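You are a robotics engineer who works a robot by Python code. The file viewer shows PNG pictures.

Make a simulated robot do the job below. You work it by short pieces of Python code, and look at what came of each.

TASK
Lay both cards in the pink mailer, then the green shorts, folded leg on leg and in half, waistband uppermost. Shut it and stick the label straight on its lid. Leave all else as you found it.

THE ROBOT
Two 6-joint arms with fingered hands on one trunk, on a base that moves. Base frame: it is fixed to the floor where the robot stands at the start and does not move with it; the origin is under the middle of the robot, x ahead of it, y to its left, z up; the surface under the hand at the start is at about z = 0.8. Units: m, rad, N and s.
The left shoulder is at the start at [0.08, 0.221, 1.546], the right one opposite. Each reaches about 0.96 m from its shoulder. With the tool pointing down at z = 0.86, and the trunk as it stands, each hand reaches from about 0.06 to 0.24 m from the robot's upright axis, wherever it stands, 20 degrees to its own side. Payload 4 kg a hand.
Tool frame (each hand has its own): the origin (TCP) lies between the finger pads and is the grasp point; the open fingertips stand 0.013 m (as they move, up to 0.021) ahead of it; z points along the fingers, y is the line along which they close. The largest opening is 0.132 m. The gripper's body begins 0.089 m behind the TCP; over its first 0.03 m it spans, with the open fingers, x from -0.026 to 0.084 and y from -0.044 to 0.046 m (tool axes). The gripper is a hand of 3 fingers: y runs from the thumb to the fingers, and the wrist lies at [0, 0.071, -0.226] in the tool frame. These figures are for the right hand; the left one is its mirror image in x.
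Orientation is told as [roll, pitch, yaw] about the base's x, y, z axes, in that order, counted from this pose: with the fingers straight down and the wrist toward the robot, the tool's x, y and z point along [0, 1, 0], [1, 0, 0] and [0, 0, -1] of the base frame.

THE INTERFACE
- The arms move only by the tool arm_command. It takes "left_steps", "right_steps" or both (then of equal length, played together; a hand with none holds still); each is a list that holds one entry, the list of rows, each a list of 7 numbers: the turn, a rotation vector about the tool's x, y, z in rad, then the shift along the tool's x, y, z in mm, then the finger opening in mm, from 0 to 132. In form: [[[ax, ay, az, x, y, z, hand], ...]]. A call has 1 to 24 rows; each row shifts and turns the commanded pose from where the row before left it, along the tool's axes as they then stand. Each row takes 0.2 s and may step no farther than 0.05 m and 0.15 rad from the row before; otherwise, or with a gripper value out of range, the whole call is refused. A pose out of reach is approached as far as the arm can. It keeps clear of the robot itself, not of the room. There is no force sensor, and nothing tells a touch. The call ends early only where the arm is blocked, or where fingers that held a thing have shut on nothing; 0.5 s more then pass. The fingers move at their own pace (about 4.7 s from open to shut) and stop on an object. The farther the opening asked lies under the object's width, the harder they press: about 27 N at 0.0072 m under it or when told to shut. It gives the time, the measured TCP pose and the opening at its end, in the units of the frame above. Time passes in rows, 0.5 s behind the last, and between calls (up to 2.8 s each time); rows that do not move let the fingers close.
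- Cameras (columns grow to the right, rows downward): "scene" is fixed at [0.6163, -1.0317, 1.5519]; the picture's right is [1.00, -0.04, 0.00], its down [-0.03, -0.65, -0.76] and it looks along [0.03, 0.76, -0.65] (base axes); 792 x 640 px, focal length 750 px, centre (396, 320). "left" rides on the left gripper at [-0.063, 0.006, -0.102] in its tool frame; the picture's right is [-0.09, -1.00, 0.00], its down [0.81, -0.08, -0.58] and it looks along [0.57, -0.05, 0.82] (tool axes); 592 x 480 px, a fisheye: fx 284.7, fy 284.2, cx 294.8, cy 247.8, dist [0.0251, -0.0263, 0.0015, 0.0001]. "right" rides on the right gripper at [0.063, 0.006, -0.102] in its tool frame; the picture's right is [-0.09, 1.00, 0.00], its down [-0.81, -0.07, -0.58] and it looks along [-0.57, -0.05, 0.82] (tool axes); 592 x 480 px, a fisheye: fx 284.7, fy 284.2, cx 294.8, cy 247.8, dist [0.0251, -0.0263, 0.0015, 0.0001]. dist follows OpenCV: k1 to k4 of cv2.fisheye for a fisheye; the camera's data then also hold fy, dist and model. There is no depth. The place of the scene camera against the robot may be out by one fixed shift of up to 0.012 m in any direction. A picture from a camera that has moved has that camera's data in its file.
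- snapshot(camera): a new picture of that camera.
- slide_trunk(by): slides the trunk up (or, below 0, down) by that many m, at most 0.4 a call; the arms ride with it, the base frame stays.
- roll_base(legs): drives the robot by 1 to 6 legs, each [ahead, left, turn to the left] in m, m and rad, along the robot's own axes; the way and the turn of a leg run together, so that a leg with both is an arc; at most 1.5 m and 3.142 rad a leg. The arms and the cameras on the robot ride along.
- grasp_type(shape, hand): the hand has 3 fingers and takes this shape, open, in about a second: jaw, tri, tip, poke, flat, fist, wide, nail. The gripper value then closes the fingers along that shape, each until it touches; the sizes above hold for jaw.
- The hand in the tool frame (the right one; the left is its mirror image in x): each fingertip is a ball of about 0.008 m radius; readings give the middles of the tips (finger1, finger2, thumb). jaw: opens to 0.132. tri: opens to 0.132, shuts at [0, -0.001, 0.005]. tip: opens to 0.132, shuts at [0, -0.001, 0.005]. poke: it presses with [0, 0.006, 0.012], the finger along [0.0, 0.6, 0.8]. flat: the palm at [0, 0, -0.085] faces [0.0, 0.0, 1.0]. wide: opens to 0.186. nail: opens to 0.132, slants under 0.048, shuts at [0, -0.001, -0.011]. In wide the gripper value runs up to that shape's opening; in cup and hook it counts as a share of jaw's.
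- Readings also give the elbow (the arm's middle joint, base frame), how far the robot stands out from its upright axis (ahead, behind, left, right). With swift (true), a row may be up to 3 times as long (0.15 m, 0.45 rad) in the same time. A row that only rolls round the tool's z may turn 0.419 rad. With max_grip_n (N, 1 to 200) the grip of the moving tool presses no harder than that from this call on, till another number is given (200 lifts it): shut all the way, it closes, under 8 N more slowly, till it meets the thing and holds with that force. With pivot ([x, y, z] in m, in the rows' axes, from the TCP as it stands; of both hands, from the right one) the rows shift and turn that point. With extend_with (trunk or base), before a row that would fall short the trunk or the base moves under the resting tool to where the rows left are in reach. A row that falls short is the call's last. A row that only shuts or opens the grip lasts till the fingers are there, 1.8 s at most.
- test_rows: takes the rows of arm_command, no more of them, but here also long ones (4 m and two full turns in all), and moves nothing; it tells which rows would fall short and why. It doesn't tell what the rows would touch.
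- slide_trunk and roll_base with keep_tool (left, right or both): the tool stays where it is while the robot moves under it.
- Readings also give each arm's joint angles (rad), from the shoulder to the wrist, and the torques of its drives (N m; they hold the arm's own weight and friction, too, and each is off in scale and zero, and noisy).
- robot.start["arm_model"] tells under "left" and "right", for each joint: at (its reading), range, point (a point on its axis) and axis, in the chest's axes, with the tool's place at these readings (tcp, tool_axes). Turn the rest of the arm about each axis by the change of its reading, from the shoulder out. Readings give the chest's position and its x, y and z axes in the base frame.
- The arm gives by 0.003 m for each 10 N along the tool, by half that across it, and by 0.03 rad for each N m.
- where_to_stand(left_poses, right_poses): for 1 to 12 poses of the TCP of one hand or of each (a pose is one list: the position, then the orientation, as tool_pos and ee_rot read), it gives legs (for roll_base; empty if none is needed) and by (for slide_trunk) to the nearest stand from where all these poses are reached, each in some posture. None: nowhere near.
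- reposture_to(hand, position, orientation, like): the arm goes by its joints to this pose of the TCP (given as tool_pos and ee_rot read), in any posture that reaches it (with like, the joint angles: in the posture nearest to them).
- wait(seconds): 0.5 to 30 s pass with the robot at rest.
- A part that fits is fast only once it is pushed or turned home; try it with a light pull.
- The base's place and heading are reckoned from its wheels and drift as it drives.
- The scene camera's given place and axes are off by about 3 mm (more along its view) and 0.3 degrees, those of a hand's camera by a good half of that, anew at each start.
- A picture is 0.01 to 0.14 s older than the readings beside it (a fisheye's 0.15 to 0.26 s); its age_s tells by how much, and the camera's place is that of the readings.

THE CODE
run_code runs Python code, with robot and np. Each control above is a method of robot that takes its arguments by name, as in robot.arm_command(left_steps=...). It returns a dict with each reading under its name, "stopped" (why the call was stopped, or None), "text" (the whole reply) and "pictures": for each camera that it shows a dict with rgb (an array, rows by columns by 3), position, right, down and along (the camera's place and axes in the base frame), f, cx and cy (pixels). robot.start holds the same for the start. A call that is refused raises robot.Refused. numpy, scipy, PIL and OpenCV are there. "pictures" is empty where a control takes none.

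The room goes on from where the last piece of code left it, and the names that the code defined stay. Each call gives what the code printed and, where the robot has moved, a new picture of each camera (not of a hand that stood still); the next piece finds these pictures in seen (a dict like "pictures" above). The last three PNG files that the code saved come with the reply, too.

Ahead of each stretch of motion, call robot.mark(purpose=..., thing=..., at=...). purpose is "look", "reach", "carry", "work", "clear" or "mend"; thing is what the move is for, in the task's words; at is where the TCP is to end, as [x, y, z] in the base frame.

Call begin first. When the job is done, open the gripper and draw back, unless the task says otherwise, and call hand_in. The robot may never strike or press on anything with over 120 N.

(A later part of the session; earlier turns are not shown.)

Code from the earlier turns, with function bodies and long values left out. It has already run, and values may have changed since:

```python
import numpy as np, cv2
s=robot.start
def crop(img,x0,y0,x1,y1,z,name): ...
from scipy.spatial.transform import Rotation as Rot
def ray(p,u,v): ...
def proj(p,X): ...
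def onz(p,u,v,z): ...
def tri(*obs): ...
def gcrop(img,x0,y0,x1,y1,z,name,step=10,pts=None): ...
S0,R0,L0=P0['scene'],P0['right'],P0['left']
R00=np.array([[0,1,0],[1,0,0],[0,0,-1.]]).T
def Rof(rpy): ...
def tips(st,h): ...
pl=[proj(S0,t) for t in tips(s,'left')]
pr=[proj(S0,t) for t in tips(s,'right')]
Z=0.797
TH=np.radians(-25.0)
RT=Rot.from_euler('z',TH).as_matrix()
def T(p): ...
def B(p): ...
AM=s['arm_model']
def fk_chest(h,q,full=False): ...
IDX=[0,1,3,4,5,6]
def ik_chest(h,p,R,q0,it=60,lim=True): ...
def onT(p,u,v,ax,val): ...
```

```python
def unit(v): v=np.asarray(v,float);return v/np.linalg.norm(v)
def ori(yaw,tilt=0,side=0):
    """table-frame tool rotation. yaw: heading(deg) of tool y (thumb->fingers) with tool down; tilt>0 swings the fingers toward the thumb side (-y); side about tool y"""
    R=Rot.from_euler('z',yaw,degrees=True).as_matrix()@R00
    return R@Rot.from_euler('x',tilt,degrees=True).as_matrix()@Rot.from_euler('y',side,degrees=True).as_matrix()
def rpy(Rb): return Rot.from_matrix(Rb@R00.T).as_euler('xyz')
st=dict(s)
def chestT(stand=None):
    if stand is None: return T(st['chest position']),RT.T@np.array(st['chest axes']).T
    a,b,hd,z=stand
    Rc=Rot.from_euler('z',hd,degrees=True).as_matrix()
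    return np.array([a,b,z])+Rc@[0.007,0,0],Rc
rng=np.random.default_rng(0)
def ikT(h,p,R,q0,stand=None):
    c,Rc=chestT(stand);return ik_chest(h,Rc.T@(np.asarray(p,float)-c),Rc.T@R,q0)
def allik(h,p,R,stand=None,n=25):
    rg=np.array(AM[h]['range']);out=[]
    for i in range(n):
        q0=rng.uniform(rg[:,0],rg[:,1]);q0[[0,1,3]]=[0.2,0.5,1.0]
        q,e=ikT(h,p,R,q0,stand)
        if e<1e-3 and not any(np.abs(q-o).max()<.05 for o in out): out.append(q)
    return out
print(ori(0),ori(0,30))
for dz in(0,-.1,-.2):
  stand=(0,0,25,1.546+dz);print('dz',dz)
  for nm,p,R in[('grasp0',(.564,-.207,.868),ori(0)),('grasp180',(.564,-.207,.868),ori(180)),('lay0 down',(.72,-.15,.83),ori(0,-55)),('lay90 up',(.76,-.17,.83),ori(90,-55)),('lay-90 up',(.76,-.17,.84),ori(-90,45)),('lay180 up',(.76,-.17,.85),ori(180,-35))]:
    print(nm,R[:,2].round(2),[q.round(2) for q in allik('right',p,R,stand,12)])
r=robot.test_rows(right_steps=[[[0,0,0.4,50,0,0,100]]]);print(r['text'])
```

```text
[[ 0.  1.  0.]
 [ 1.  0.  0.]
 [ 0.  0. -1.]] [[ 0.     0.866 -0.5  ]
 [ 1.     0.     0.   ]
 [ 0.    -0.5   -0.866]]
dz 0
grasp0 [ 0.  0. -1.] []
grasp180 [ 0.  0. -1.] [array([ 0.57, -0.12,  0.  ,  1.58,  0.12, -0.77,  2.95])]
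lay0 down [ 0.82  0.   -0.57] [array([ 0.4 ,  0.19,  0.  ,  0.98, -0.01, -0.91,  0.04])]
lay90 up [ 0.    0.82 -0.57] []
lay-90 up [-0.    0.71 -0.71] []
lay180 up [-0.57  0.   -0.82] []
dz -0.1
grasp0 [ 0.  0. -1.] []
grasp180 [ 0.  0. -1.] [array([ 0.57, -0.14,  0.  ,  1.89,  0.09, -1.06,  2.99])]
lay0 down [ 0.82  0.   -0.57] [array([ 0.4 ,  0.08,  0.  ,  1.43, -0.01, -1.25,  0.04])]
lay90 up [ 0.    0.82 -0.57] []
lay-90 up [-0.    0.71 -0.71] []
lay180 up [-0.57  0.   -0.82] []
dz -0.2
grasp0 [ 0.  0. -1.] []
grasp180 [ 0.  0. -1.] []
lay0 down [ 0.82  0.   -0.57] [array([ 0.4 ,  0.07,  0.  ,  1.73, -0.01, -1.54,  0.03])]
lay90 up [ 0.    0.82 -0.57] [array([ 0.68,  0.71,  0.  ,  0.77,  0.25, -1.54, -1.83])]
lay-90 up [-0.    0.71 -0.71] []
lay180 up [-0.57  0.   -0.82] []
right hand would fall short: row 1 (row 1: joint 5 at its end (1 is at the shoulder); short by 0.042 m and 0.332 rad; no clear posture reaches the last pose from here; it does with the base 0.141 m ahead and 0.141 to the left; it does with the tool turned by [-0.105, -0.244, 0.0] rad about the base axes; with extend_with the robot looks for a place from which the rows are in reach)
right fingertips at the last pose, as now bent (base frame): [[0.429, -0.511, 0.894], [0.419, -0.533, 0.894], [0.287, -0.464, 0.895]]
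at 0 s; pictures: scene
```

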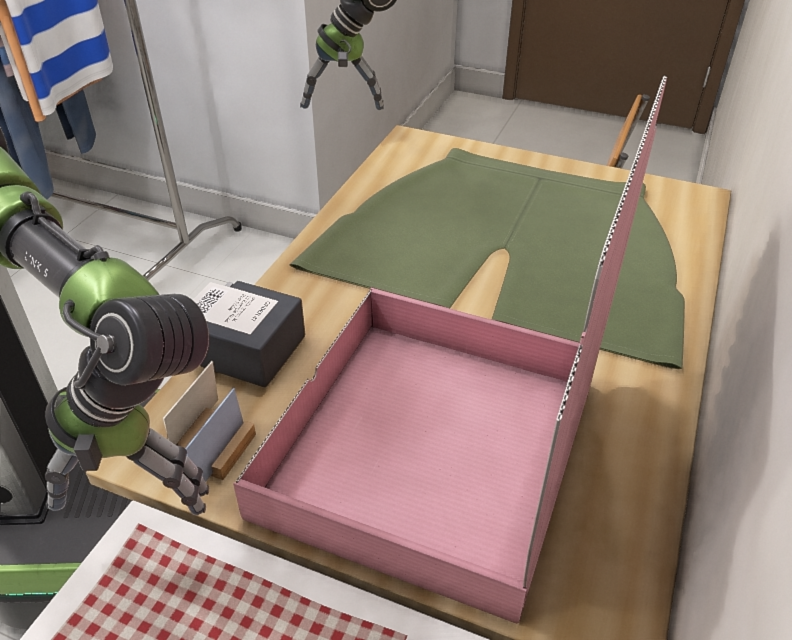

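```python
def rot(ax,a): return Rot.from_rotvec(np.asarray(ax)*a).as_matrix()
def sub1(ax,u,v):
    u=u-ax*(ax@u);v=v-ax*(ax@v);return np.arctan2(ax@np.cross(u,v),u@v)
def wrap(a): return (a+np.pi)%(2*np.pi)-np.pi
KM={}
for h in('left','right'):
    m=AM[h];P=np.array(m['point']);A=np.array([unit(a) if np.linalg.norm(a)>.1 else np.zeros(3) for a in m['axis']])
    Rt=np.array(m['tool_axes']).T;U,_,V=np.linalg.svd(Rt);Rt=U@V
    KM[h]=dict(P=P,A=A,Rt=Rt,w=Rt.T@(P[5]-m['tcp']),at=np.array(m['at']),rg=np.array(m['range']))
def aik(h,p,R,stand=None):
    """all wrist branches; returns list of (q,margin), reach ratio, elbow, wrist (table frame)"""
    c,Rc=chestT(stand);k=KM[h];P,A=k['P'],k['A']
    pc=Rc.T@(np.asarray(p,float)-c);Rr=Rc.T@R;w=pc+Rr@k['w']
    d1=sub1(A[0],P[5]-P[1],w-P[1]);R1=rot(A[0],d1)
    w0=R1.T@(w-P[1]);u=P[3]-P[1];f=P[5]-P[3];l1,l2,D=np.linalg.norm(u),np.linalg.norm(f),np.linalg.norm(w0)
    cs=np.clip((D*D-l1*l1-l2*l2)/(2*l1*l2),-1,1);d4=np.arccos(cs)-sub1(A[3],u,f)
    R4=rot(A[3],d4);d2=sub1(A[1],u+R4@f,w0);R2=rot(A[1],d2)
    M=(R1@R2@R4).T@Rr@k['Rt'].T
    a5,a6,a7=A[4],A[5],A[6];v=M@a7;c56=a5@a6
    al=(c56*(a6@a7)-a5@v)/(c56**2-1);be=(c56*(a5@v)-a6@a7)/(c56**2-1);n=np.cross(a5,a6)
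    g=np.sqrt(max(0,(1-al*al-be*be-2*al*be*c56)/(n@n)));out=[]
    for sg in(1,-1):
        z=al*a5+be*a6+sg*g*n;d6=sub1(a6,a7,z);d5=sub1(a5,z,v)
        M7=(rot(a5,d5)@rot(a6,d6)).T@M;d7=sub1(a7,a6,M7@a6)
        q=wrap(k['at']+[d1,d2,0,d4,d5,d6,d7]);mg=np.minimum(q-k['rg'][:,0],k['rg'][:,1]-q)[IDX].min()
        out.append((q,mg))
    out.sort(key=lambda o:o[0][5])
    return out,D,c+Rc@(P[1]+R1@R2@u),c+Rc@w
def show(h,p,R,stand=None,nm=''):
    o,D,e,w=aik(h,p,R,stand);print(nm,h[0],'q',o[0][0][IDX].round(2),'m %.2f'%o[0][1],'D %.3f'%D,'elb',e.round(2),'wr',w.round(2))
def meas(h,r=None):
    r=r or st;return T(r[h+'_tool_pos']),RT.T@Rof(r[h+'_ee_rot'])
cmd={h:[*meas(h),132.] for h in('left','right')}
from scipy.interpolate import PchipInterpolator
from scipy.spatial.transform import Slerp
def path(h,wps,n=None,v=0.04,w=0.12,ease=True):
    """wps: list of (p,R or None); smooth path from the commanded pose; returns list of (p,R)"""
    Ps=[cmd[h][0]];Rs=[cmd[h][1]]
    for p,R in wps: Ps.append(np.array(p,float) if p is not None else Ps[-1]);Rs.append(R if R is not None else Rs[-1])
    L=[max(np.linalg.norm(Ps[i+1]-Ps[i])/v,Rot.from_matrix(Rs[i].T@Rs[i+1]).magnitude()/w,1e-3) for i in range(len(wps))]
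    t=np.r_[0,np.cumsum(L)];fp=PchipInterpolator(t,np.array(Ps));fr=Slerp(t,Rot.from_matrix(np.array(Rs)))
    N=n or int(np.ceil(t[-1]))+(2 if ease else 0)
    while True:
        sp=np.ones(N)
        if ease and N>=4: sp[[0,-1]]=.35;sp[[1,-2]]=.75
        tt=np.clip(np.cumsum(sp)/sp.sum()*t[-1],0,t[-1])
        out=[(fp(x),fr(x).as_matrix()) for x in tt];al=[(Ps[0],Rs[0])]+out
        if all(np.linalg.norm(al[i+1][0]-al[i][0])<.0495 and Rot.from_matrix(al[i][1].T@al[i+1][1]).magnitude()<.148 for i in range(N)): return out
        N+=1
def rows_of(h,poses,wd):
    p,R,w0=cmd[h];rows=[]
    if wd is None: wd=w0
    if np.isscalar(wd): wd=[wd]*len(poses)
    for (p2,R2),g in zip(poses,wd):
        rows.append([float(x) for x in np.r_[Rot.from_matrix(R.T@R2).as_rotvec(),R.T@(p2-p)*1000,g]]);p,R=p2,R2
    return rows
def check(h,poses,stand=None,verbose=True):
    q=[aik(h,p,R,stand) for p,R in poses];Q=np.array([x[0][0][0] for x in q])
    print(h,'n',len(poses),'min margin %.2f'%min(x[0][0][1] for x in q),'maxD %.3f'%max(x[1] for x in q),'min elbow z %.2f'%min(x[2][2] for x in q),'max dq %.2f'%(np.abs(np.diff(Q,axis=0)).max() if len(Q)>1 else 0),'j6 range',Q[:,5].min().round(2),Q[:,5].max().round(2),'end',Q[-1][IDX].round(2))
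def report(hs=('left','right')):
    for h in hs:
        p,R=meas(h);print(h,'p',p.round(4),'err',((p-cmd[h][0])*1000).round(1),'roterr',Rot.from_matrix(cmd[h][1].T@R).as_rotvec().round(3),'w',st[h+'_width'],'q',np.array(st[h+'_joint angles'])[IDX].round(2),'tq',st[h+'_joint torques'])
    print('t',st['time'],'stopped',st['stopped'],'chest',T(st['chest position']).round(3))
def play(left=None,right=None,wl=None,wr=None,quiet=False,**kw):
    global st
    D={h:(ps,wd) for h,ps,wd in(('left',left,wl),('right',right,wr)) if ps is not None}
    N=max(len(ps) for ps,_ in D.values());RW={}
    for h,(ps,wd) in D.items():
        if wd is not None and not np.isscalar(wd): wd=list(wd)+[wd[-1]]*(N-len(wd))
        ps=list(ps)+[ps[-1]]*(N-len(ps));D[h]=(ps,wd);RW[h]=rows_of(h,ps,wd)
    for i in range(0,N,24):
        r=robot.arm_command(**{h+'_steps':[RW[h][i:i+24]] for h in D},**kw);st=r
        j=min(N,i+24)-1
        for h in D: cmd[h]=[D[h][0][j][0].copy(),D[h][0][j][1].copy(),RW[h][j][6]]
        if r['stopped']: print('STOPPED',r['text'][:700]);break
    if not quiet: report(tuple(D))
    return r
def hold(h,n=1): return [(cmd[h][0],cmd[h][1])]*n
def mark(purpose,thing,p): robot.mark(purpose=purpose,thing=thing,at=[round(float(x),4) for x in B(p)])
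show('right',*meas('right'),nm='now');print(st['right_joint angles'])
for t in(0,-5,-10):
    show('right',(.564,-.207,.868),ori(0,t),nm='blue %d'%t);show('right',(.564,-.207,.95),ori(0,t),nm='blue up');show('right',(.51,-.17,.868),ori(0,t),nm='cream')
show('right',(.78,-.17,.84),ori(0,-50),nm='lay')
for a0 in(-.05,-.1):
  for t in(0,-5,-10):
    sd=(a0,0,25,1.546)
    show('right',(.564,-.207,.868),ori(0,t),sd,nm='blue %d'%t);show('right',(.51,-.17,.868),ori(0,t),sd,nm='cream');show('right',(.51,-.17,.95),ori(0,t),sd,nm='cream up')
```

```text
now r q [ 0.75  0.27  1.2  -0.5  -1.98 -0.83] m 0.03 D 0.635 elb [ 0.3  -0.21  1.2 ] wr [ 0.62 -0.31  1.12]
[0.752, 0.265, 0.0, 1.216, -0.497, -1.979, -0.836]
blue 0 r q [ 0.52  0.29  1.09 -0.06 -2.07 -0.1 ] m -0.06 D 0.653 elb [ 0.31 -0.18  1.2 ] wr [ 0.63 -0.21  1.09]
blue up r q [ 0.52  0.24  1.39 -0.08 -2.33 -0.12] m -0.32 D 0.599 elb [ 0.29 -0.18  1.19] wr [ 0.63 -0.21  1.18]
cream r q [ 0.44  0.12  1.32 -0.01 -2.13 -0.01] m -0.13 D 0.614 elb [ 0.25 -0.17  1.18] wr [ 0.58 -0.17  1.09]
blue -5 r q [ 0.53  0.22  1.2  -0.06 -2.03 -0.1 ] m -0.02 D 0.635 elb [ 0.28 -0.18  1.19] wr [ 0.61 -0.21  1.1 ]
blue up r q [ 0.53  0.19  1.49 -0.07 -2.28 -0.12] m -0.27 D 0.580 elb [ 0.27 -0.18  1.18] wr [ 0.61 -0.21  1.18]
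cream r q [ 0.45  0.06  1.41 -0.01 -2.07 -0.01] m -0.07 D 0.596 elb [ 0.22 -0.17  1.17] wr [ 0.56 -0.17  1.1 ]
blue -10 r q [ 0.53  0.16  1.3  -0.05 -1.97 -0.1 ] m 0.04 D 0.618 elb [ 0.26 -0.18  1.18] wr [ 0.59 -0.21  1.1 ]
blue up r q [ 0.53  0.13  1.57 -0.06 -2.22 -0.12] m -0.21 D 0.562 elb [ 0.25 -0.17  1.18] wr [ 0.59 -0.21  1.18]
cream r q [ 0.45 -0.    1.48 -0.01 -2.   -0.01] m 0.00 D 0.580 elb [ 0.2  -0.17  1.17] wr [ 0.54 -0.17  1.1 ]
lay r q [ 0.44  0.45  0.66  0.   -0.94 -0.01] m 0.63 D 0.703 elb [ 0.36 -0.17  1.22] wr [ 0.65 -0.17  1.04]
blue 0 r q [ 0.52  0.46  0.82 -0.06 -1.98 -0.09] m 0.03 D 0.688 elb [ 0.32 -0.18  1.23] wr [ 0.63 -0.21  1.09]
cream r q [ 0.45  0.26  1.12 -0.01 -2.08 -0.01] m -0.08 D 0.647 elb [ 0.25 -0.17  1.19] wr [ 0.58 -0.17  1.09]
cream up r q [ 0.45  0.22  1.42 -0.01 -2.34 -0.02] m -0.33 D 0.593 elb [ 0.24 -0.17  1.19] wr [ 0.58 -0.17  1.18]
blue -5 r q [ 0.52  0.37  0.97 -0.05 -1.96 -0.09] m 0.05 D 0.670 elb [ 0.29 -0.18  1.21] wr [ 0.61 -0.21  1.1 ]
cream r q [ 0.45  0.19  1.23 -0.01 -2.04 -0.01] m -0.03 D 0.629 elb [ 0.23 -0.17  1.19] wr [ 0.56 -0.17  1.1 ]
cream up r q [ 0.45  0.16  1.51 -0.01 -2.29 -0.02] m -0.28 D 0.574 elb [ 0.22 -0.17  1.18] wr [ 0.56 -0.17  1.18]
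blue -10 r q [ 0.53  0.3   1.09 -0.05 -1.92 -0.09] m 0.09 D 0.652 elb [ 0.27 -0.18  1.2 ] wr [ 0.59 -0.21  1.1 ]
cream r q [ 0.45  0.13  1.32 -0.01 -1.98 -0.01] m 0.03 D 0.613 elb [ 0.21 -0.17  1.18] wr [ 0.54 -0.17  1.1 ]
cream up r q [ 0.45  0.11  1.59 -0.01 -2.22 -0.02] m -0.22 D 0.556 elb [ 0.2  -0.17  1.18] wr [ 0.54 -0.17  1.18]
blue 0 r q [ 0.51  0.79  0.21 -0.05 -1.7  -0.06] m 0.18 D 0.726 elb [ 0.36 -0.19  1.31] wr [ 0.63 -0.21  1.09]
cream r q [ 0.45  0.44  0.86 -0.01 -1.99 -0.01] m 0.01 D 0.684 elb [ 0.26 -0.17  1.22] wr [ 0.58 -0.17  1.09]
cream up r q [ 0.45  0.36  1.21 -0.01 -2.28 -0.01] m -0.27 D 0.633 elb [ 0.24 -0.17  1.21] wr [ 0.58 -0.17  1.18]
blue -5 r q [ 0.51  0.6   0.6  -0.05 -1.81 -0.07] m 0.20 D 0.708 elb [ 0.31 -0.18  1.26] wr [ 0.61 -0.21  1.1 ]
cream r q [ 0.45  0.35  1.   -0.01 -1.97 -0.01] m 0.04 D 0.666 elb [ 0.23 -0.17  1.21] wr [ 0.56 -0.17  1.1 ]
cream up r q [ 0.45  0.3   1.32 -0.01 -2.24 -0.01] m -0.23 D 0.613 elb [ 0.22 -0.17  1.2 ] wr [ 0.56 -0.17  1.18]
blue -10 r q [ 0.52  0.49  0.8  -0.04 -1.81 -0.08] m 0.19 D 0.690 elb [ 0.28 -0.18  1.23] wr [ 0.59 -0.21  1.1 ]
cream r q [ 0.45  0.28  1.12 -0.01 -1.93 -0.01] m 0.08 D 0.648 elb [ 0.21 -0.17  1.2 ] wr [ 0.54 -0.17  1.1 ]
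cream up r q [ 0.45  0.24  1.41 -0.01 -2.18 -0.01] m -0.18 D 0.595 elb [ 0.2  -0.17  1.19] wr [ 0.54 -0.17  1.18]
at 0 s; pictures: none, as the robot has not moved
```

```python
ps=path('right',[((.556,-.30,.935),ori(14,-18)),((.56,-.21,.945),ori(0,-28))],v=0.02,w=0.06)
check('right',ps)
r=robot.test_rows(right_steps=[rows_of('right',ps,30)]);print(r['text'])
if 'fall short' not in r['text']:
    mark('reach','blue card',ps[-1][0]);play(right=ps,wr=30)
```

```text
right n 14 min margin 0.00 maxD 0.631 min elbow z 1.17 max dq 0.10 j6 range -2.01 -1.91 end [ 0.56 -0.08  1.78 -0.03 -1.91 -0.13]
every row is in reach
right fingertips at the last pose, as now bent (base frame): [[0.484, -0.444, 0.976], [0.474, -0.466, 0.976], [0.359, -0.4, 0.907]]
right p [ 0.5593 -0.2097  0.9455] err [-0.7  0.3  0.5] roterr [-0.001  0.001 -0.006] w 0.0302 q [ 0.56 -0.09  1.79 -0.03 -1.92 -0.14] tq [-0.69, 8.74, 0.66, 6.04, 0.07, -0.11, -0.02]
t 3.8 stopped None chest [0.003 0.002 1.546]
at 4 s; pictures: scene, right
```

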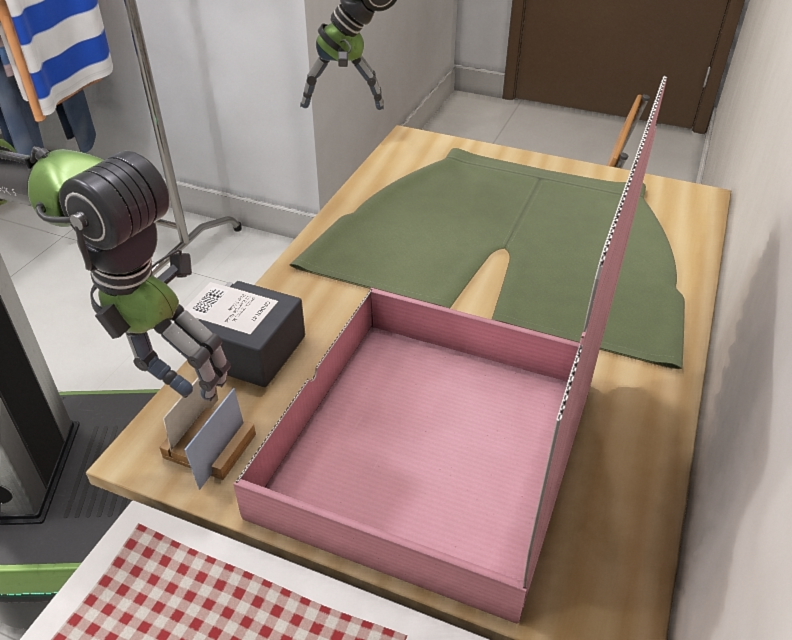

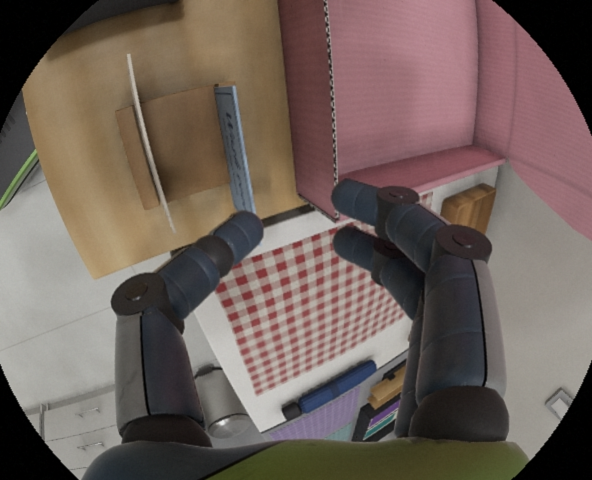

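```python
S1,R1=seen['scene'],seen['right']
gcrop(R1['rgb'],100,30,360,250,4.5,'a.png');gcrop(S1['rgb'],140,350,280,500,7,'b.png');gcrop(S1['rgb'],170,270,320,400,7,'c.png')
```

```text
at 4 s; pictures: a.png, b.png, c.png
```

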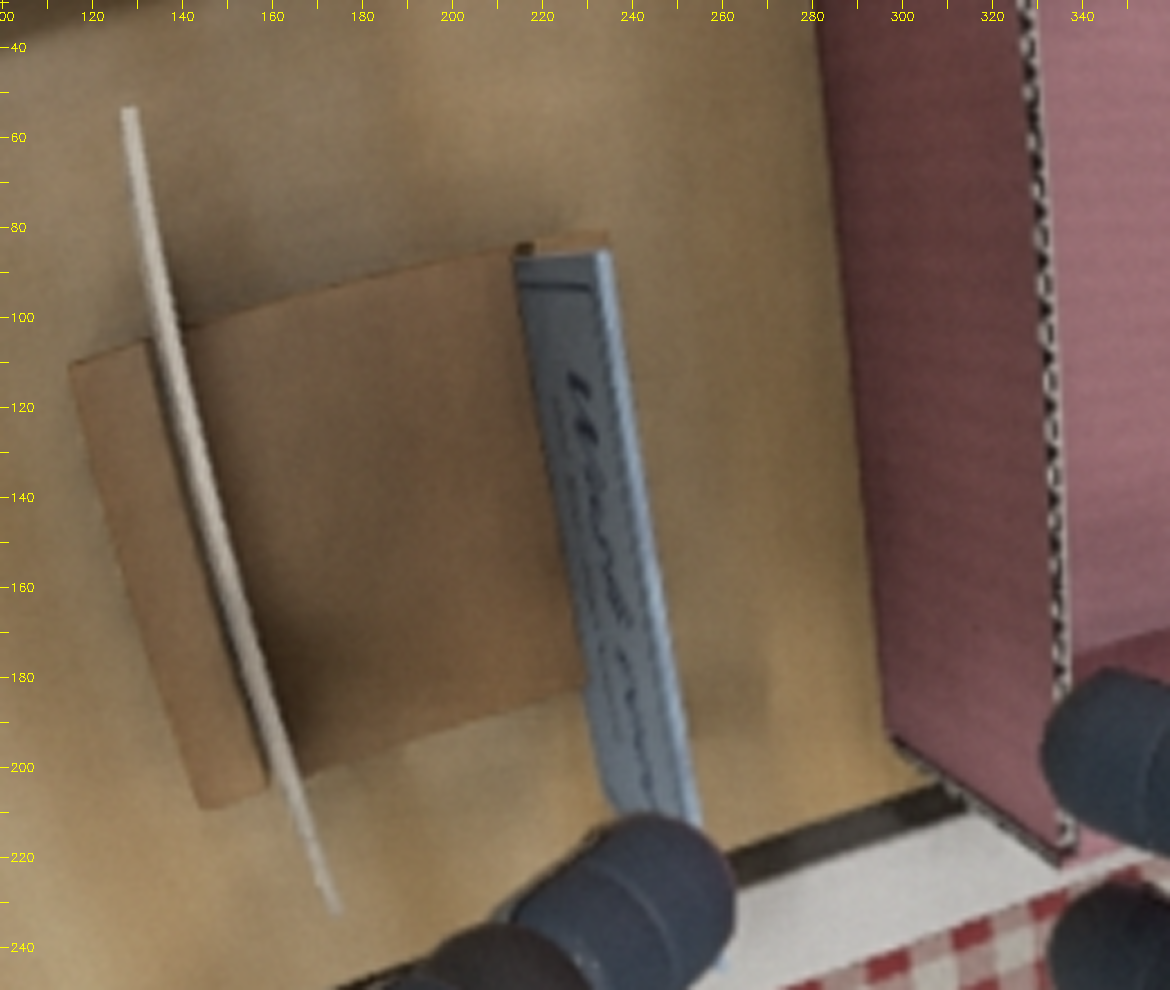

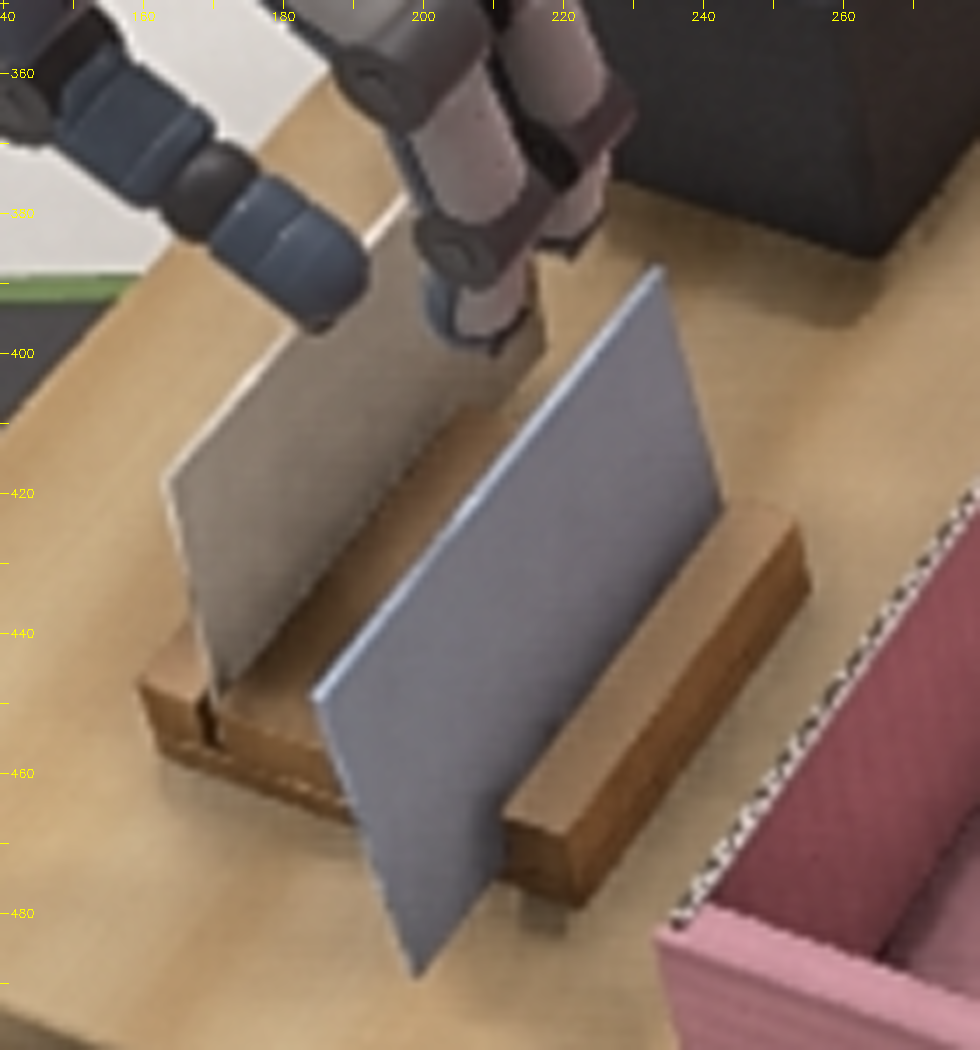

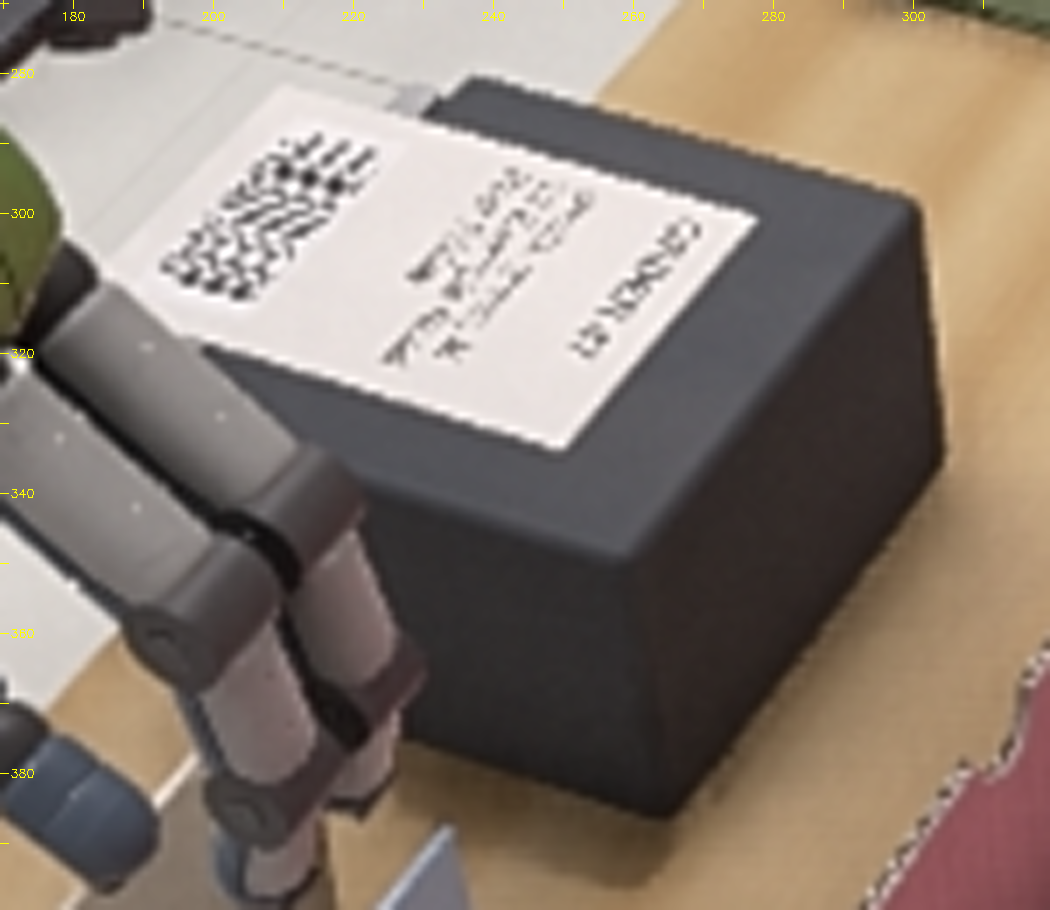

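```python
def triT(nm,*o):
    X,e=tri(*o);print(nm,T(X),e);return T(X)
triT('blue TL',(S1,233.5,388),(R1,233.5,85))
triT('blue TR',(S1,185,448.5),(R0,393,42),(R1,260,245))
triT('blue BR',(S1,199,489),(R0,362,53.5))
triT('cream TL',(S0,211,360.5),(R1,128,53.5))
triT('cream TR',(S1,163.5,418.5),(R1,174,232.5))
triT('rack NR',(S1,159.5,447.5),(R1,144.5,209.5))
triT('box corner top',(S1,234,483),(R1,335,221),(R0,494,134))
triT('box corner bot',(S1,243,519),(R1,297,194),(R0,436,111))
triT('box back corner top',(S1,526,589),(R1,505,160))
for t in(0,-5,-10,-15):
  for z in(.866,.89):
    show('right',(.564,-.207,z),ori(0,t),(0,0,25,1.586),nm='blue %d %.3f'%(t,z));show('right',(.505,-.175,z),ori(0,t),(0,0,25,1.586),nm='cream')
```

```text
blue TL [ 0.5618 -0.1516  0.8794] [0.0013, 0.0013]
blue TR [ 0.5623 -0.2562  0.881 ] [0.0012, 0.0013, 0.0003]
blue BR [ 0.5662 -0.2561  0.8072] [0.0014, 0.0014]
cream TL [ 0.5094 -0.1213  0.8801] [0.0012, 0.0012]
cream TR [ 0.5101 -0.2271  0.8784] [0.0, 0.0]
rack NR [ 0.491 -0.229  0.818] [0.0002, 0.0002]
box corner top [ 0.6337 -0.2676  0.8697] [0.003, 0.0015, 0.0036]
box corner bot [ 0.634  -0.268   0.7999] [0.0019, 0.0003, 0.0017]
box back corner top [ 0.9668 -0.2663  0.8669] [0.0027, 0.0027]
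blue 0 0.866 r q [ 0.53  0.34  0.88 -0.06 -1.91 -0.09] m 0.09 D 0.681 elb [ 0.33 -0.18  1.25] wr [ 0.63 -0.21  1.09]
cream r q [ 0.46  0.13  1.16 -0.02 -2.   -0.03] m 0.01 D 0.641 elb [ 0.26 -0.17  1.22] wr [ 0.58 -0.17  1.09]
blue 0 0.890 r q [ 0.53  0.3   1.01 -0.07 -2.01 -0.1 ] m -0.00 D 0.664 elb [ 0.31 -0.18  1.24] wr [ 0.63 -0.21  1.12]
cream r q [ 0.46  0.11  1.27 -0.02 -2.08 -0.03] m -0.07 D 0.623 elb [ 0.25 -0.17  1.22] wr [ 0.58 -0.17  1.12]
blue -5 0.866 r q [ 0.53  0.26  1.01 -0.06 -1.88 -0.1 ] m 0.13 D 0.664 elb [ 0.3  -0.18  1.23] wr [ 0.61 -0.21  1.1 ]
cream r q [ 0.46  0.07  1.26 -0.02 -1.94 -0.03] m 0.07 D 0.624 elb [ 0.23 -0.17  1.22] wr [ 0.56 -0.17  1.1 ]
blue -5 0.890 r q [ 0.53  0.23  1.13 -0.06 -1.97 -0.1 ] m 0.04 D 0.646 elb [ 0.29 -0.18  1.23] wr [ 0.61 -0.21  1.12]
cream r q [ 0.46  0.05  1.36 -0.02 -2.02 -0.03] m -0.01 D 0.606 elb [ 0.22 -0.17  1.21] wr [ 0.56 -0.17  1.12]
blue -10 0.866 r q [ 0.54  0.19  1.12 -0.05 -1.83 -0.1 ] m 0.18 D 0.648 elb [ 0.28 -0.18  1.23] wr [ 0.59 -0.21  1.1 ]
cream r q [ 0.47  0.01  1.34 -0.02 -1.88 -0.03] m 0.13 D 0.609 elb [ 0.21 -0.17  1.21] wr [ 0.54 -0.17  1.1 ]
blue -10 0.890 r q [ 0.54  0.16  1.23 -0.05 -1.91 -0.1 ] m 0.09 D 0.630 elb [ 0.27 -0.17  1.22] wr [ 0.59 -0.21  1.12]
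cream r q [ 0.47 -0.01  1.44 -0.02 -1.95 -0.03] m 0.06 D 0.590 elb [ 0.2  -0.17  1.21] wr [ 0.54 -0.17  1.12]
blue -15 0.866 r q [ 0.54  0.12  1.21 -0.05 -1.77 -0.1 ] m 0.24 D 0.633 elb [ 0.25 -0.17  1.22] wr [ 0.57 -0.21  1.1 ]
cream r q [ 0.47 -0.05  1.41 -0.01 -1.8  -0.03] m 0.21 D 0.596 elb [ 0.19 -0.17  1.21] wr [ 0.51 -0.17  1.1 ]
blue -15 0.890 r q [ 0.54  0.1   1.31 -0.05 -1.85 -0.11] m 0.16 D 0.615 elb [ 0.24 -0.17  1.22] wr [ 0.57 -0.21  1.13]
cream r q [ 0.47 -0.07  1.5  -0.01 -1.87 -0.03] m 0.13 D 0.576 elb [ 0.18 -0.16  1.21] wr [ 0.51 -0.17  1.13]
at 4 s; pictures: none, as the robot has not moved
```

```python
ps=path('right',[((.5605,-.205,.90),ori(0,-13)),((.5625,-.204,.869),ori(0,-4))],v=0.02,w=0.07)
check('right',ps);check('right',ps,(0,0,25,1.576))
r=robot.test_rows(right_steps=[rows_of('right',ps,24)]);print(r['text'])
import inspect
for f in('slide_trunk','roll_base','arm_command'):
    try: print(f,inspect.signature(getattr(robot,f)))
    except Exception as e: print(e)
```

```text
right n 8 min margin -0.04 maxD 0.637 min elbow z 1.17 max dq 0.11 j6 range -2.04 -1.93 end [ 0.52  0.23  1.19 -0.06 -2.04 -0.09]
right n 8 min margin 0.06 maxD 0.657 min elbow z 1.20 max dq 0.12 j6 range -1.95 -1.84 end [ 0.52  0.25  1.06 -0.06 -1.94 -0.09]
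right hand would fall short: row 5, 6 (row 5: joint 5 at its end (1 is at the shoulder); short by 0.011 m and 0.07 rad; no clear posture reaches the last pose from here; it does with the base -0.071 m ahead and -0.071 to the left; it does with the tool turned by [0.087, -0.244, 0.017] rad about the base axes; with extend_with the robot looks for a place from which the rows are in reach)
right fingertips at the last pose, as now bent (base frame): [[0.449, -0.421, 0.866], [0.438, -0.443, 0.866], [0.401, -0.412, 0.864]]
slide_trunk (**given)
roll_base (**given)
arm_command (**given)
at 4 s; pictures: scene
```

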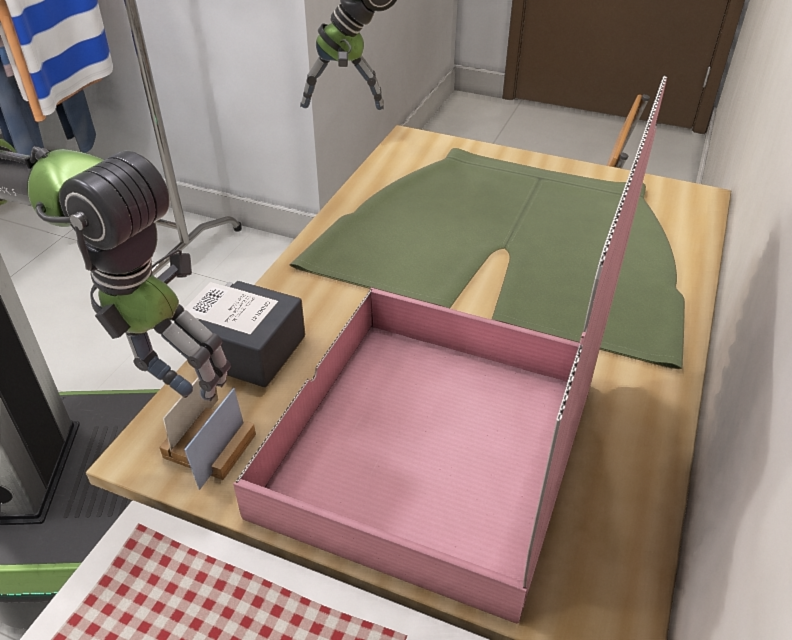

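```python
mark('reach','blue card',(.5625,-.204,.868))
def resync(hs=('left','right')):
    for h in hs: cmd[h][0],cmd[h][1]=meas(h)
st=robot.slide_trunk(by=0.035,keep_tool='right');report();resync()
ps=path('right',[((.5605,-.205,.90),ori(0,-13)),((.5625,-.204,.868),ori(0,-4))],v=0.02,w=0.07)
check('right',ps)
r=robot.test_rows(right_steps=[rows_of('right',ps,20)]);print(r['text'])
if 'fall short' not in r['text']: play(right=ps,wr=20)
```

```text
left p [0.3469 0.6017 0.9334] err [-0.3 -0.4 34.6] roterr [ 0.002  0.    -0.   ] w 0.1318 q [ 0.31  0.8   0.31 -0.2  -1.78 -0.28] tq [0.24, 22.47, 1.18, 7.28, -0.17, -0.41, -0.07]
right p [ 0.559  -0.2105  0.9456] err [-1.  -0.5  0.6] roterr [-0.001  0.001 -0.006] w 0.0302 q [ 0.56 -0.08  1.69 -0.03 -1.81 -0.14] tq [-1.69, 8.82, 0.38, 5.88, 0.19, -0.21, 0.1]
t 5.0 stopped None chest [0.003 0.002 1.58 ]
right n 9 min margin 0.08 maxD 0.662 min elbow z 1.20 max dq 0.11 j6 range -1.93 -1.82 end [ 0.52  0.27  1.02 -0.05 -1.92 -0.09]
every row is in reach
right fingertips at the last pose, as now bent (base frame): [[0.45, -0.421, 0.865], [0.439, -0.443, 0.865], [0.402, -0.412, 0.863]]
right p [ 0.5623 -0.2042  0.868 ] err [-0.2 -0.2  0. ] roterr [-0.002 -0.002  0.006] w 0.0205 q [ 0.52  0.25  1.05 -0.05 -1.92 -0.08] tq [-0.27, 15.75, 0.73, 4.82, 0.08, -0.43, 0.01]
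t 7.3 stopped None chest [0.004 0.002 1.58 ]
at 7 s; pictures: scene, right, left
```

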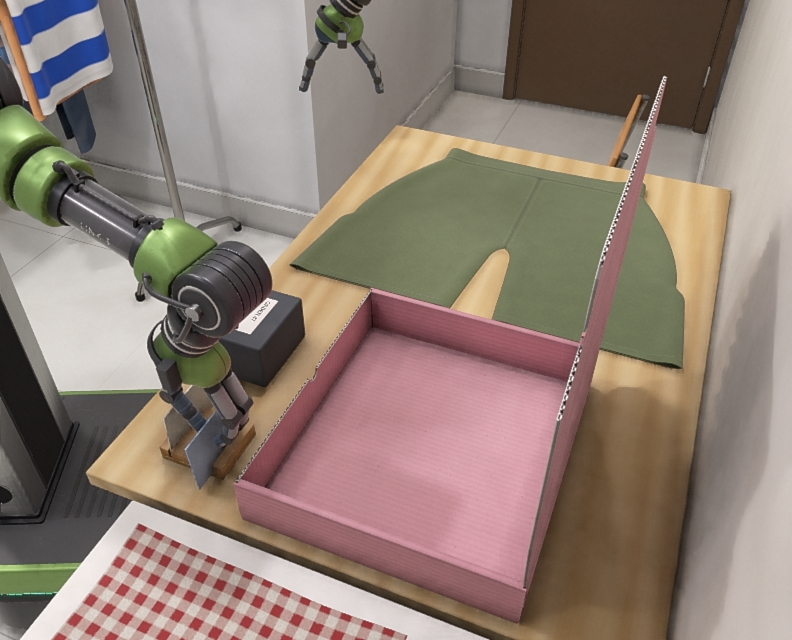

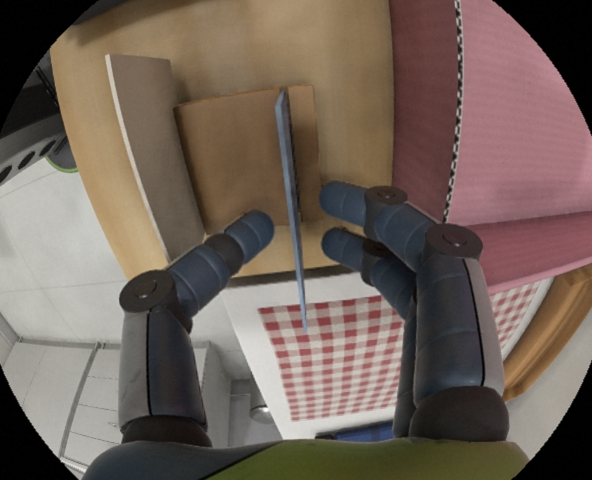

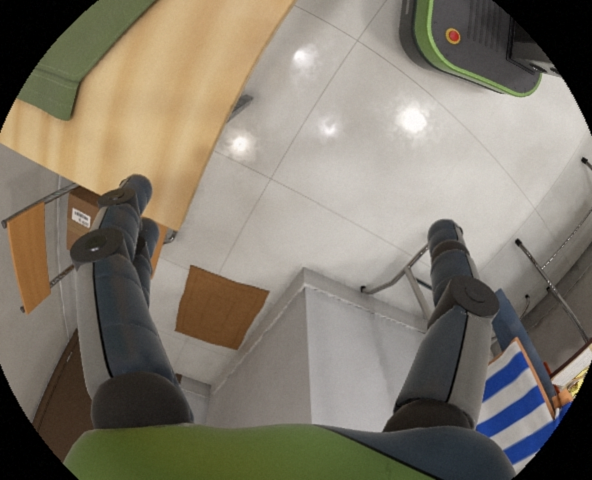

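```python
play(right=hold('right',1),wr=0,max_grip_n=7)
mark('carry','blue card',(.755,-.195,.845))
ps=path('right',[((.562,-.204,.882),ori(0,-6)),((.562,-.204,.905),ori(0,-13))],v=0.01,w=0.05)
check('right',ps);play(right=ps,wr=0)
```

```text
right p [ 0.5625 -0.2039  0.8682] err [-0.   0.1  0.2] roterr [-0.002 -0.002  0.006] w 0.0005 q [ 0.52  0.25  1.05 -0.05 -1.92 -0.08] tq [-0.89, 14.9, 0.33, 5.25, 0.05, -0.53, 0.08]
t 8.8 stopped None chest [0.004 0.002 1.58 ]
right n 6 min margin 0.05 maxD 0.658 min elbow z 1.21 max dq 0.08 j6 range -1.95 -1.93 end [ 0.53  0.11  1.36 -0.04 -1.94 -0.1 ]
right p [ 0.5618 -0.2037  0.9056] err [-0.2  0.3  0.6] roterr [-0.    -0.005  0.006] w 0.0 q [ 0.53  0.1   1.38 -0.04 -1.95 -0.09] tq [-0.79, 11.94, 0.85, 6.07, 0.01, -0.51, 0.0]
t 10.6 stopped None chest [0.004 0.002 1.58 ]
at 11 s; pictures: scene, right
```

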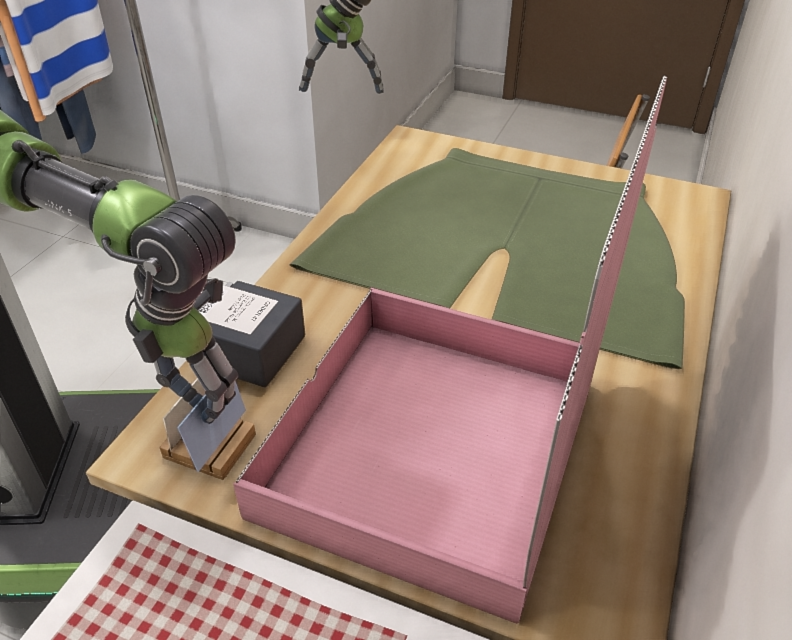

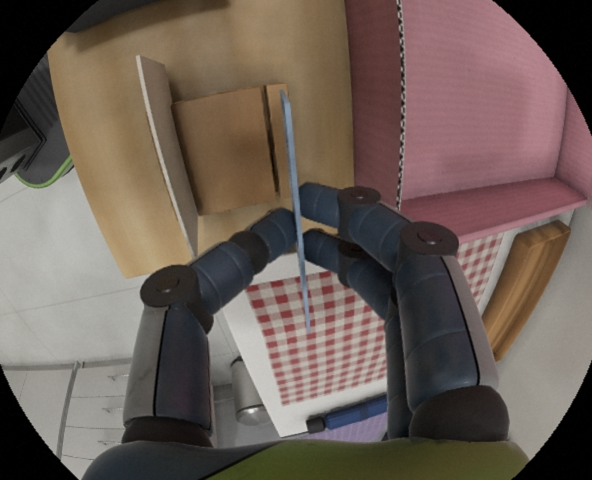

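```python
ps=path('right',[((.585,-.20,.94),ori(0,-30)),((.68,-.192,.925),ori(0,-44)),((.745,-.188,.875),ori(0,-48)),((.756,-.188,.839),ori(0,-48))],v=0.03,w=0.1)
check('right',ps)
r=robot.test_rows(right_steps=[rows_of('right',ps,0)]);print(r['text'])
if 'fall short' not in r['text']:
    play(right=ps,wr=0)
    mark('clear','blue card',(.72,-.188,.885))
    play(right=hold('right',1),wr=22)
    ps=path('right',[((.735,-.188,.852),None),((.70,-.185,.905),ori(0,-44))],v=0.025);check('right',ps);play(right=ps,wr=22)
```

```text
right n 13 min margin 0.07 maxD 0.715 min elbow z 1.20 max dq 0.21 j6 range -1.93 -0.83 end [ 0.48  0.49  0.48  0.01 -0.83 -0.05]
every row is in reach
right fingertips at the last pose, as now bent (base frame): [[0.618, -0.483, 0.841], [0.608, -0.505, 0.841], [0.603, -0.489, 0.832]]
right p [ 0.7556 -0.1883  0.839 ] err [-0.4 -0.3  0. ] roterr [ 0.005 -0.007  0.004] w 0.0 q [ 0.48  0.46  0.54  0.01 -0.86 -0.04] tq [-1.08, 17.03, 0.71, 4.86, 0.17, 0.05, 0.09]
t 14.6 stopped None chest [0.004 0.002 1.58 ]
right p [ 0.7558 -0.1882  0.8392] err [-0.2 -0.2  0.2] roterr [ 0.005 -0.007  0.004] w 0.0218 q [ 0.48  0.46  0.54  0.01 -0.86 -0.04] tq [-0.91, 18.41, 1.28, 4.96, 0.11, 0.25, 0.07]
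t 15.8 stopped None chest [0.004 0.002 1.58 ]
right n 6 min margin 0.57 maxD 0.707 min elbow z 1.22 max dq 0.18 j6 range -1.32 -0.89 end [ 0.48  0.17  1.22  0.   -1.32 -0.05]
right p [ 0.6993 -0.1849  0.9057] err [-0.7  0.1  0.7] roterr [-0.    -0.007  0.005] w 0.0221 q [ 0.48  0.15  1.24  0.   -1.32 -0.04] tq [-0.75, 13.46, 0.56, 6.08, 0.18, 0.09, 0.02]
t 17.6 stopped None chest [0.004 0.002 1.58 ]
at 18 s; pictures: scene, right
```

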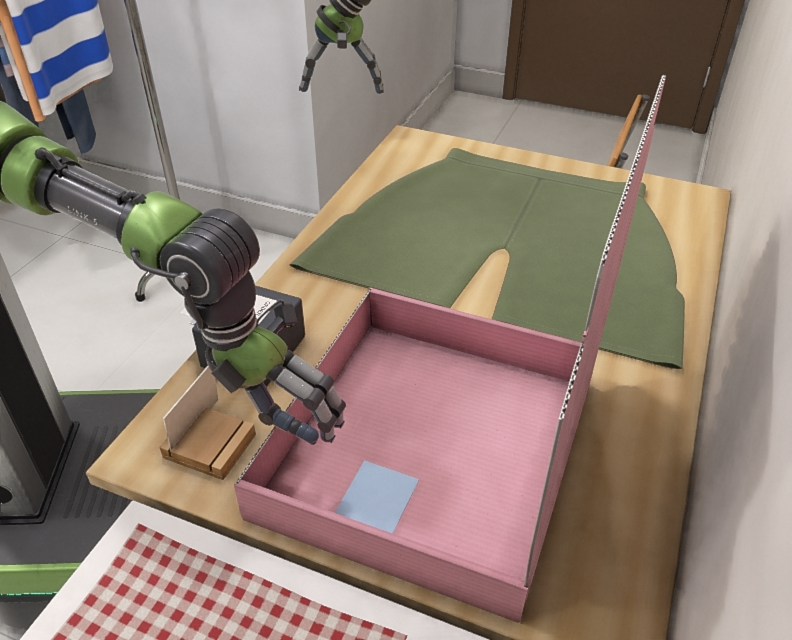

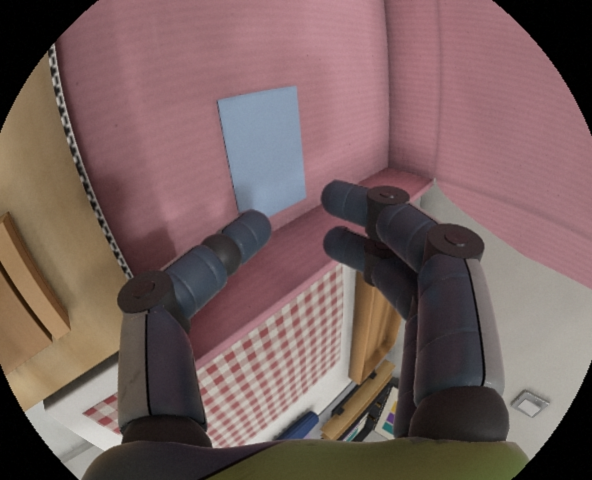

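```python
mark('reach','cream card',(.508,-.174,.866))
ps=path('right',[((.60,-.178,.928),ori(0,-33)),((.513,-.174,.915),ori(0,-22)),((.507,-.174,.89),ori(0,-13)),((.5085,-.174,.866),ori(0,-5.5))],v=0.03,w=0.08)
check('right',ps)
r=robot.test_rows(right_steps=[rows_of('right',ps,22)]);print(r['text'])
if 'fall short' not in r['text']: play(right=ps,wr=22)
```

```text
right n 12 min margin 0.06 maxD 0.623 min elbow z 1.20 max dq 0.11 j6 range -1.95 -1.36 end [ 0.46  0.08  1.27 -0.01 -1.95 -0.02]
every row is in reach
right fingertips at the last pose, as now bent (base frame): [[0.41, -0.369, 0.863], [0.4, -0.391, 0.863], [0.37, -0.364, 0.86]]
right p [ 0.5088 -0.1735  0.866 ] err [0.3 0.5 0. ] roterr [ 0.002 -0.001  0.007] w 0.0221 q [ 0.46  0.07  1.28 -0.01 -1.96 -0.02] tq [-0.74, 11.37, 0.77, 4.6, 0.09, -0.45, -0.01]
t 21.2 stopped None chest [0.004 0.002 1.58 ]
at 21 s; pictures: scene, right
```

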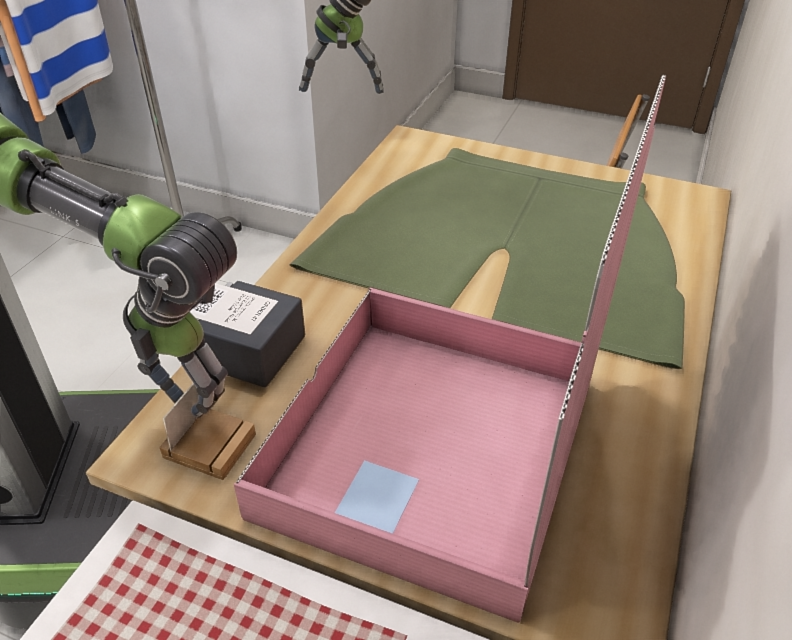

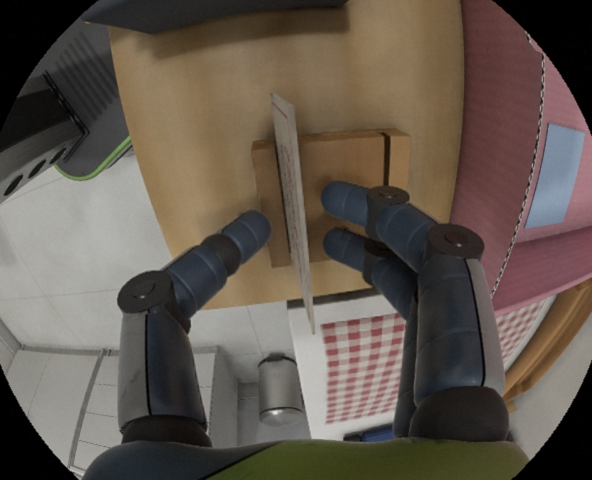

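```python
ps=path('right',[((.5045,-.174,.866),None)],n=3,ease=False)
play(right=ps+[ps[-1]],wr=0,max_grip_n=7)
mark('carry','cream card',(.755,-.08,.843))
ps=path('right',[((.5035,-.174,.879),ori(0,-9)),((.505,-.174,.905),ori(0,-18))],v=0.01,w=0.05)
check('right',ps);play(right=ps,wr=0)
show('right',(.756,-.075,.843),ori(0,-48));show('right',(.756,-.075,.843),ori(0,-48),(0,0,25,1.50))
```

```text
right p [ 0.5051 -0.1729  0.866 ] err [0.6 1.1 0. ] roterr [ 0.002 -0.001  0.007] w 0.0 q [ 0.46  0.06  1.3  -0.01 -1.96 -0.02] tq [-0.83, 11.39, 0.59, 4.81, 0.2, -0.43, 0.05]
t 22.6 stopped None chest [0.004 0.002 1.58 ]
right n 7 min margin 0.05 maxD 0.614 min elbow z 1.20 max dq 0.07 j6 range -1.95 -1.88 end [ 0.46 -0.1   1.6  -0.01 -1.88 -0.03]
right p [ 0.5056 -0.1736  0.9052] err [0.6 0.4 0.2] roterr [ 0.    -0.002  0.006] w 0.0 q [ 0.46 -0.11  1.61 -0.   -1.88 -0.02] tq [-1.27, 9.24, 0.7, 5.27, 0.12, -0.18, 0.15]
t 24.7 stopped None chest [0.003 0.002 1.58 ]
 r q [ 0.25  0.54  0.41 -0.04 -0.81  0.21] m 0.37 D 0.718 elb [ 0.39 -0.12  1.28] wr [ 0.64 -0.07  1.05]
 r q [ 0.25  0.3   1.06 -0.03 -1.23  0.2 ] m 0.78 D 0.658 elb [ 0.31 -0.14  1.15] wr [ 0.64 -0.07  1.05]
at 25 s; pictures: scene, right
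```

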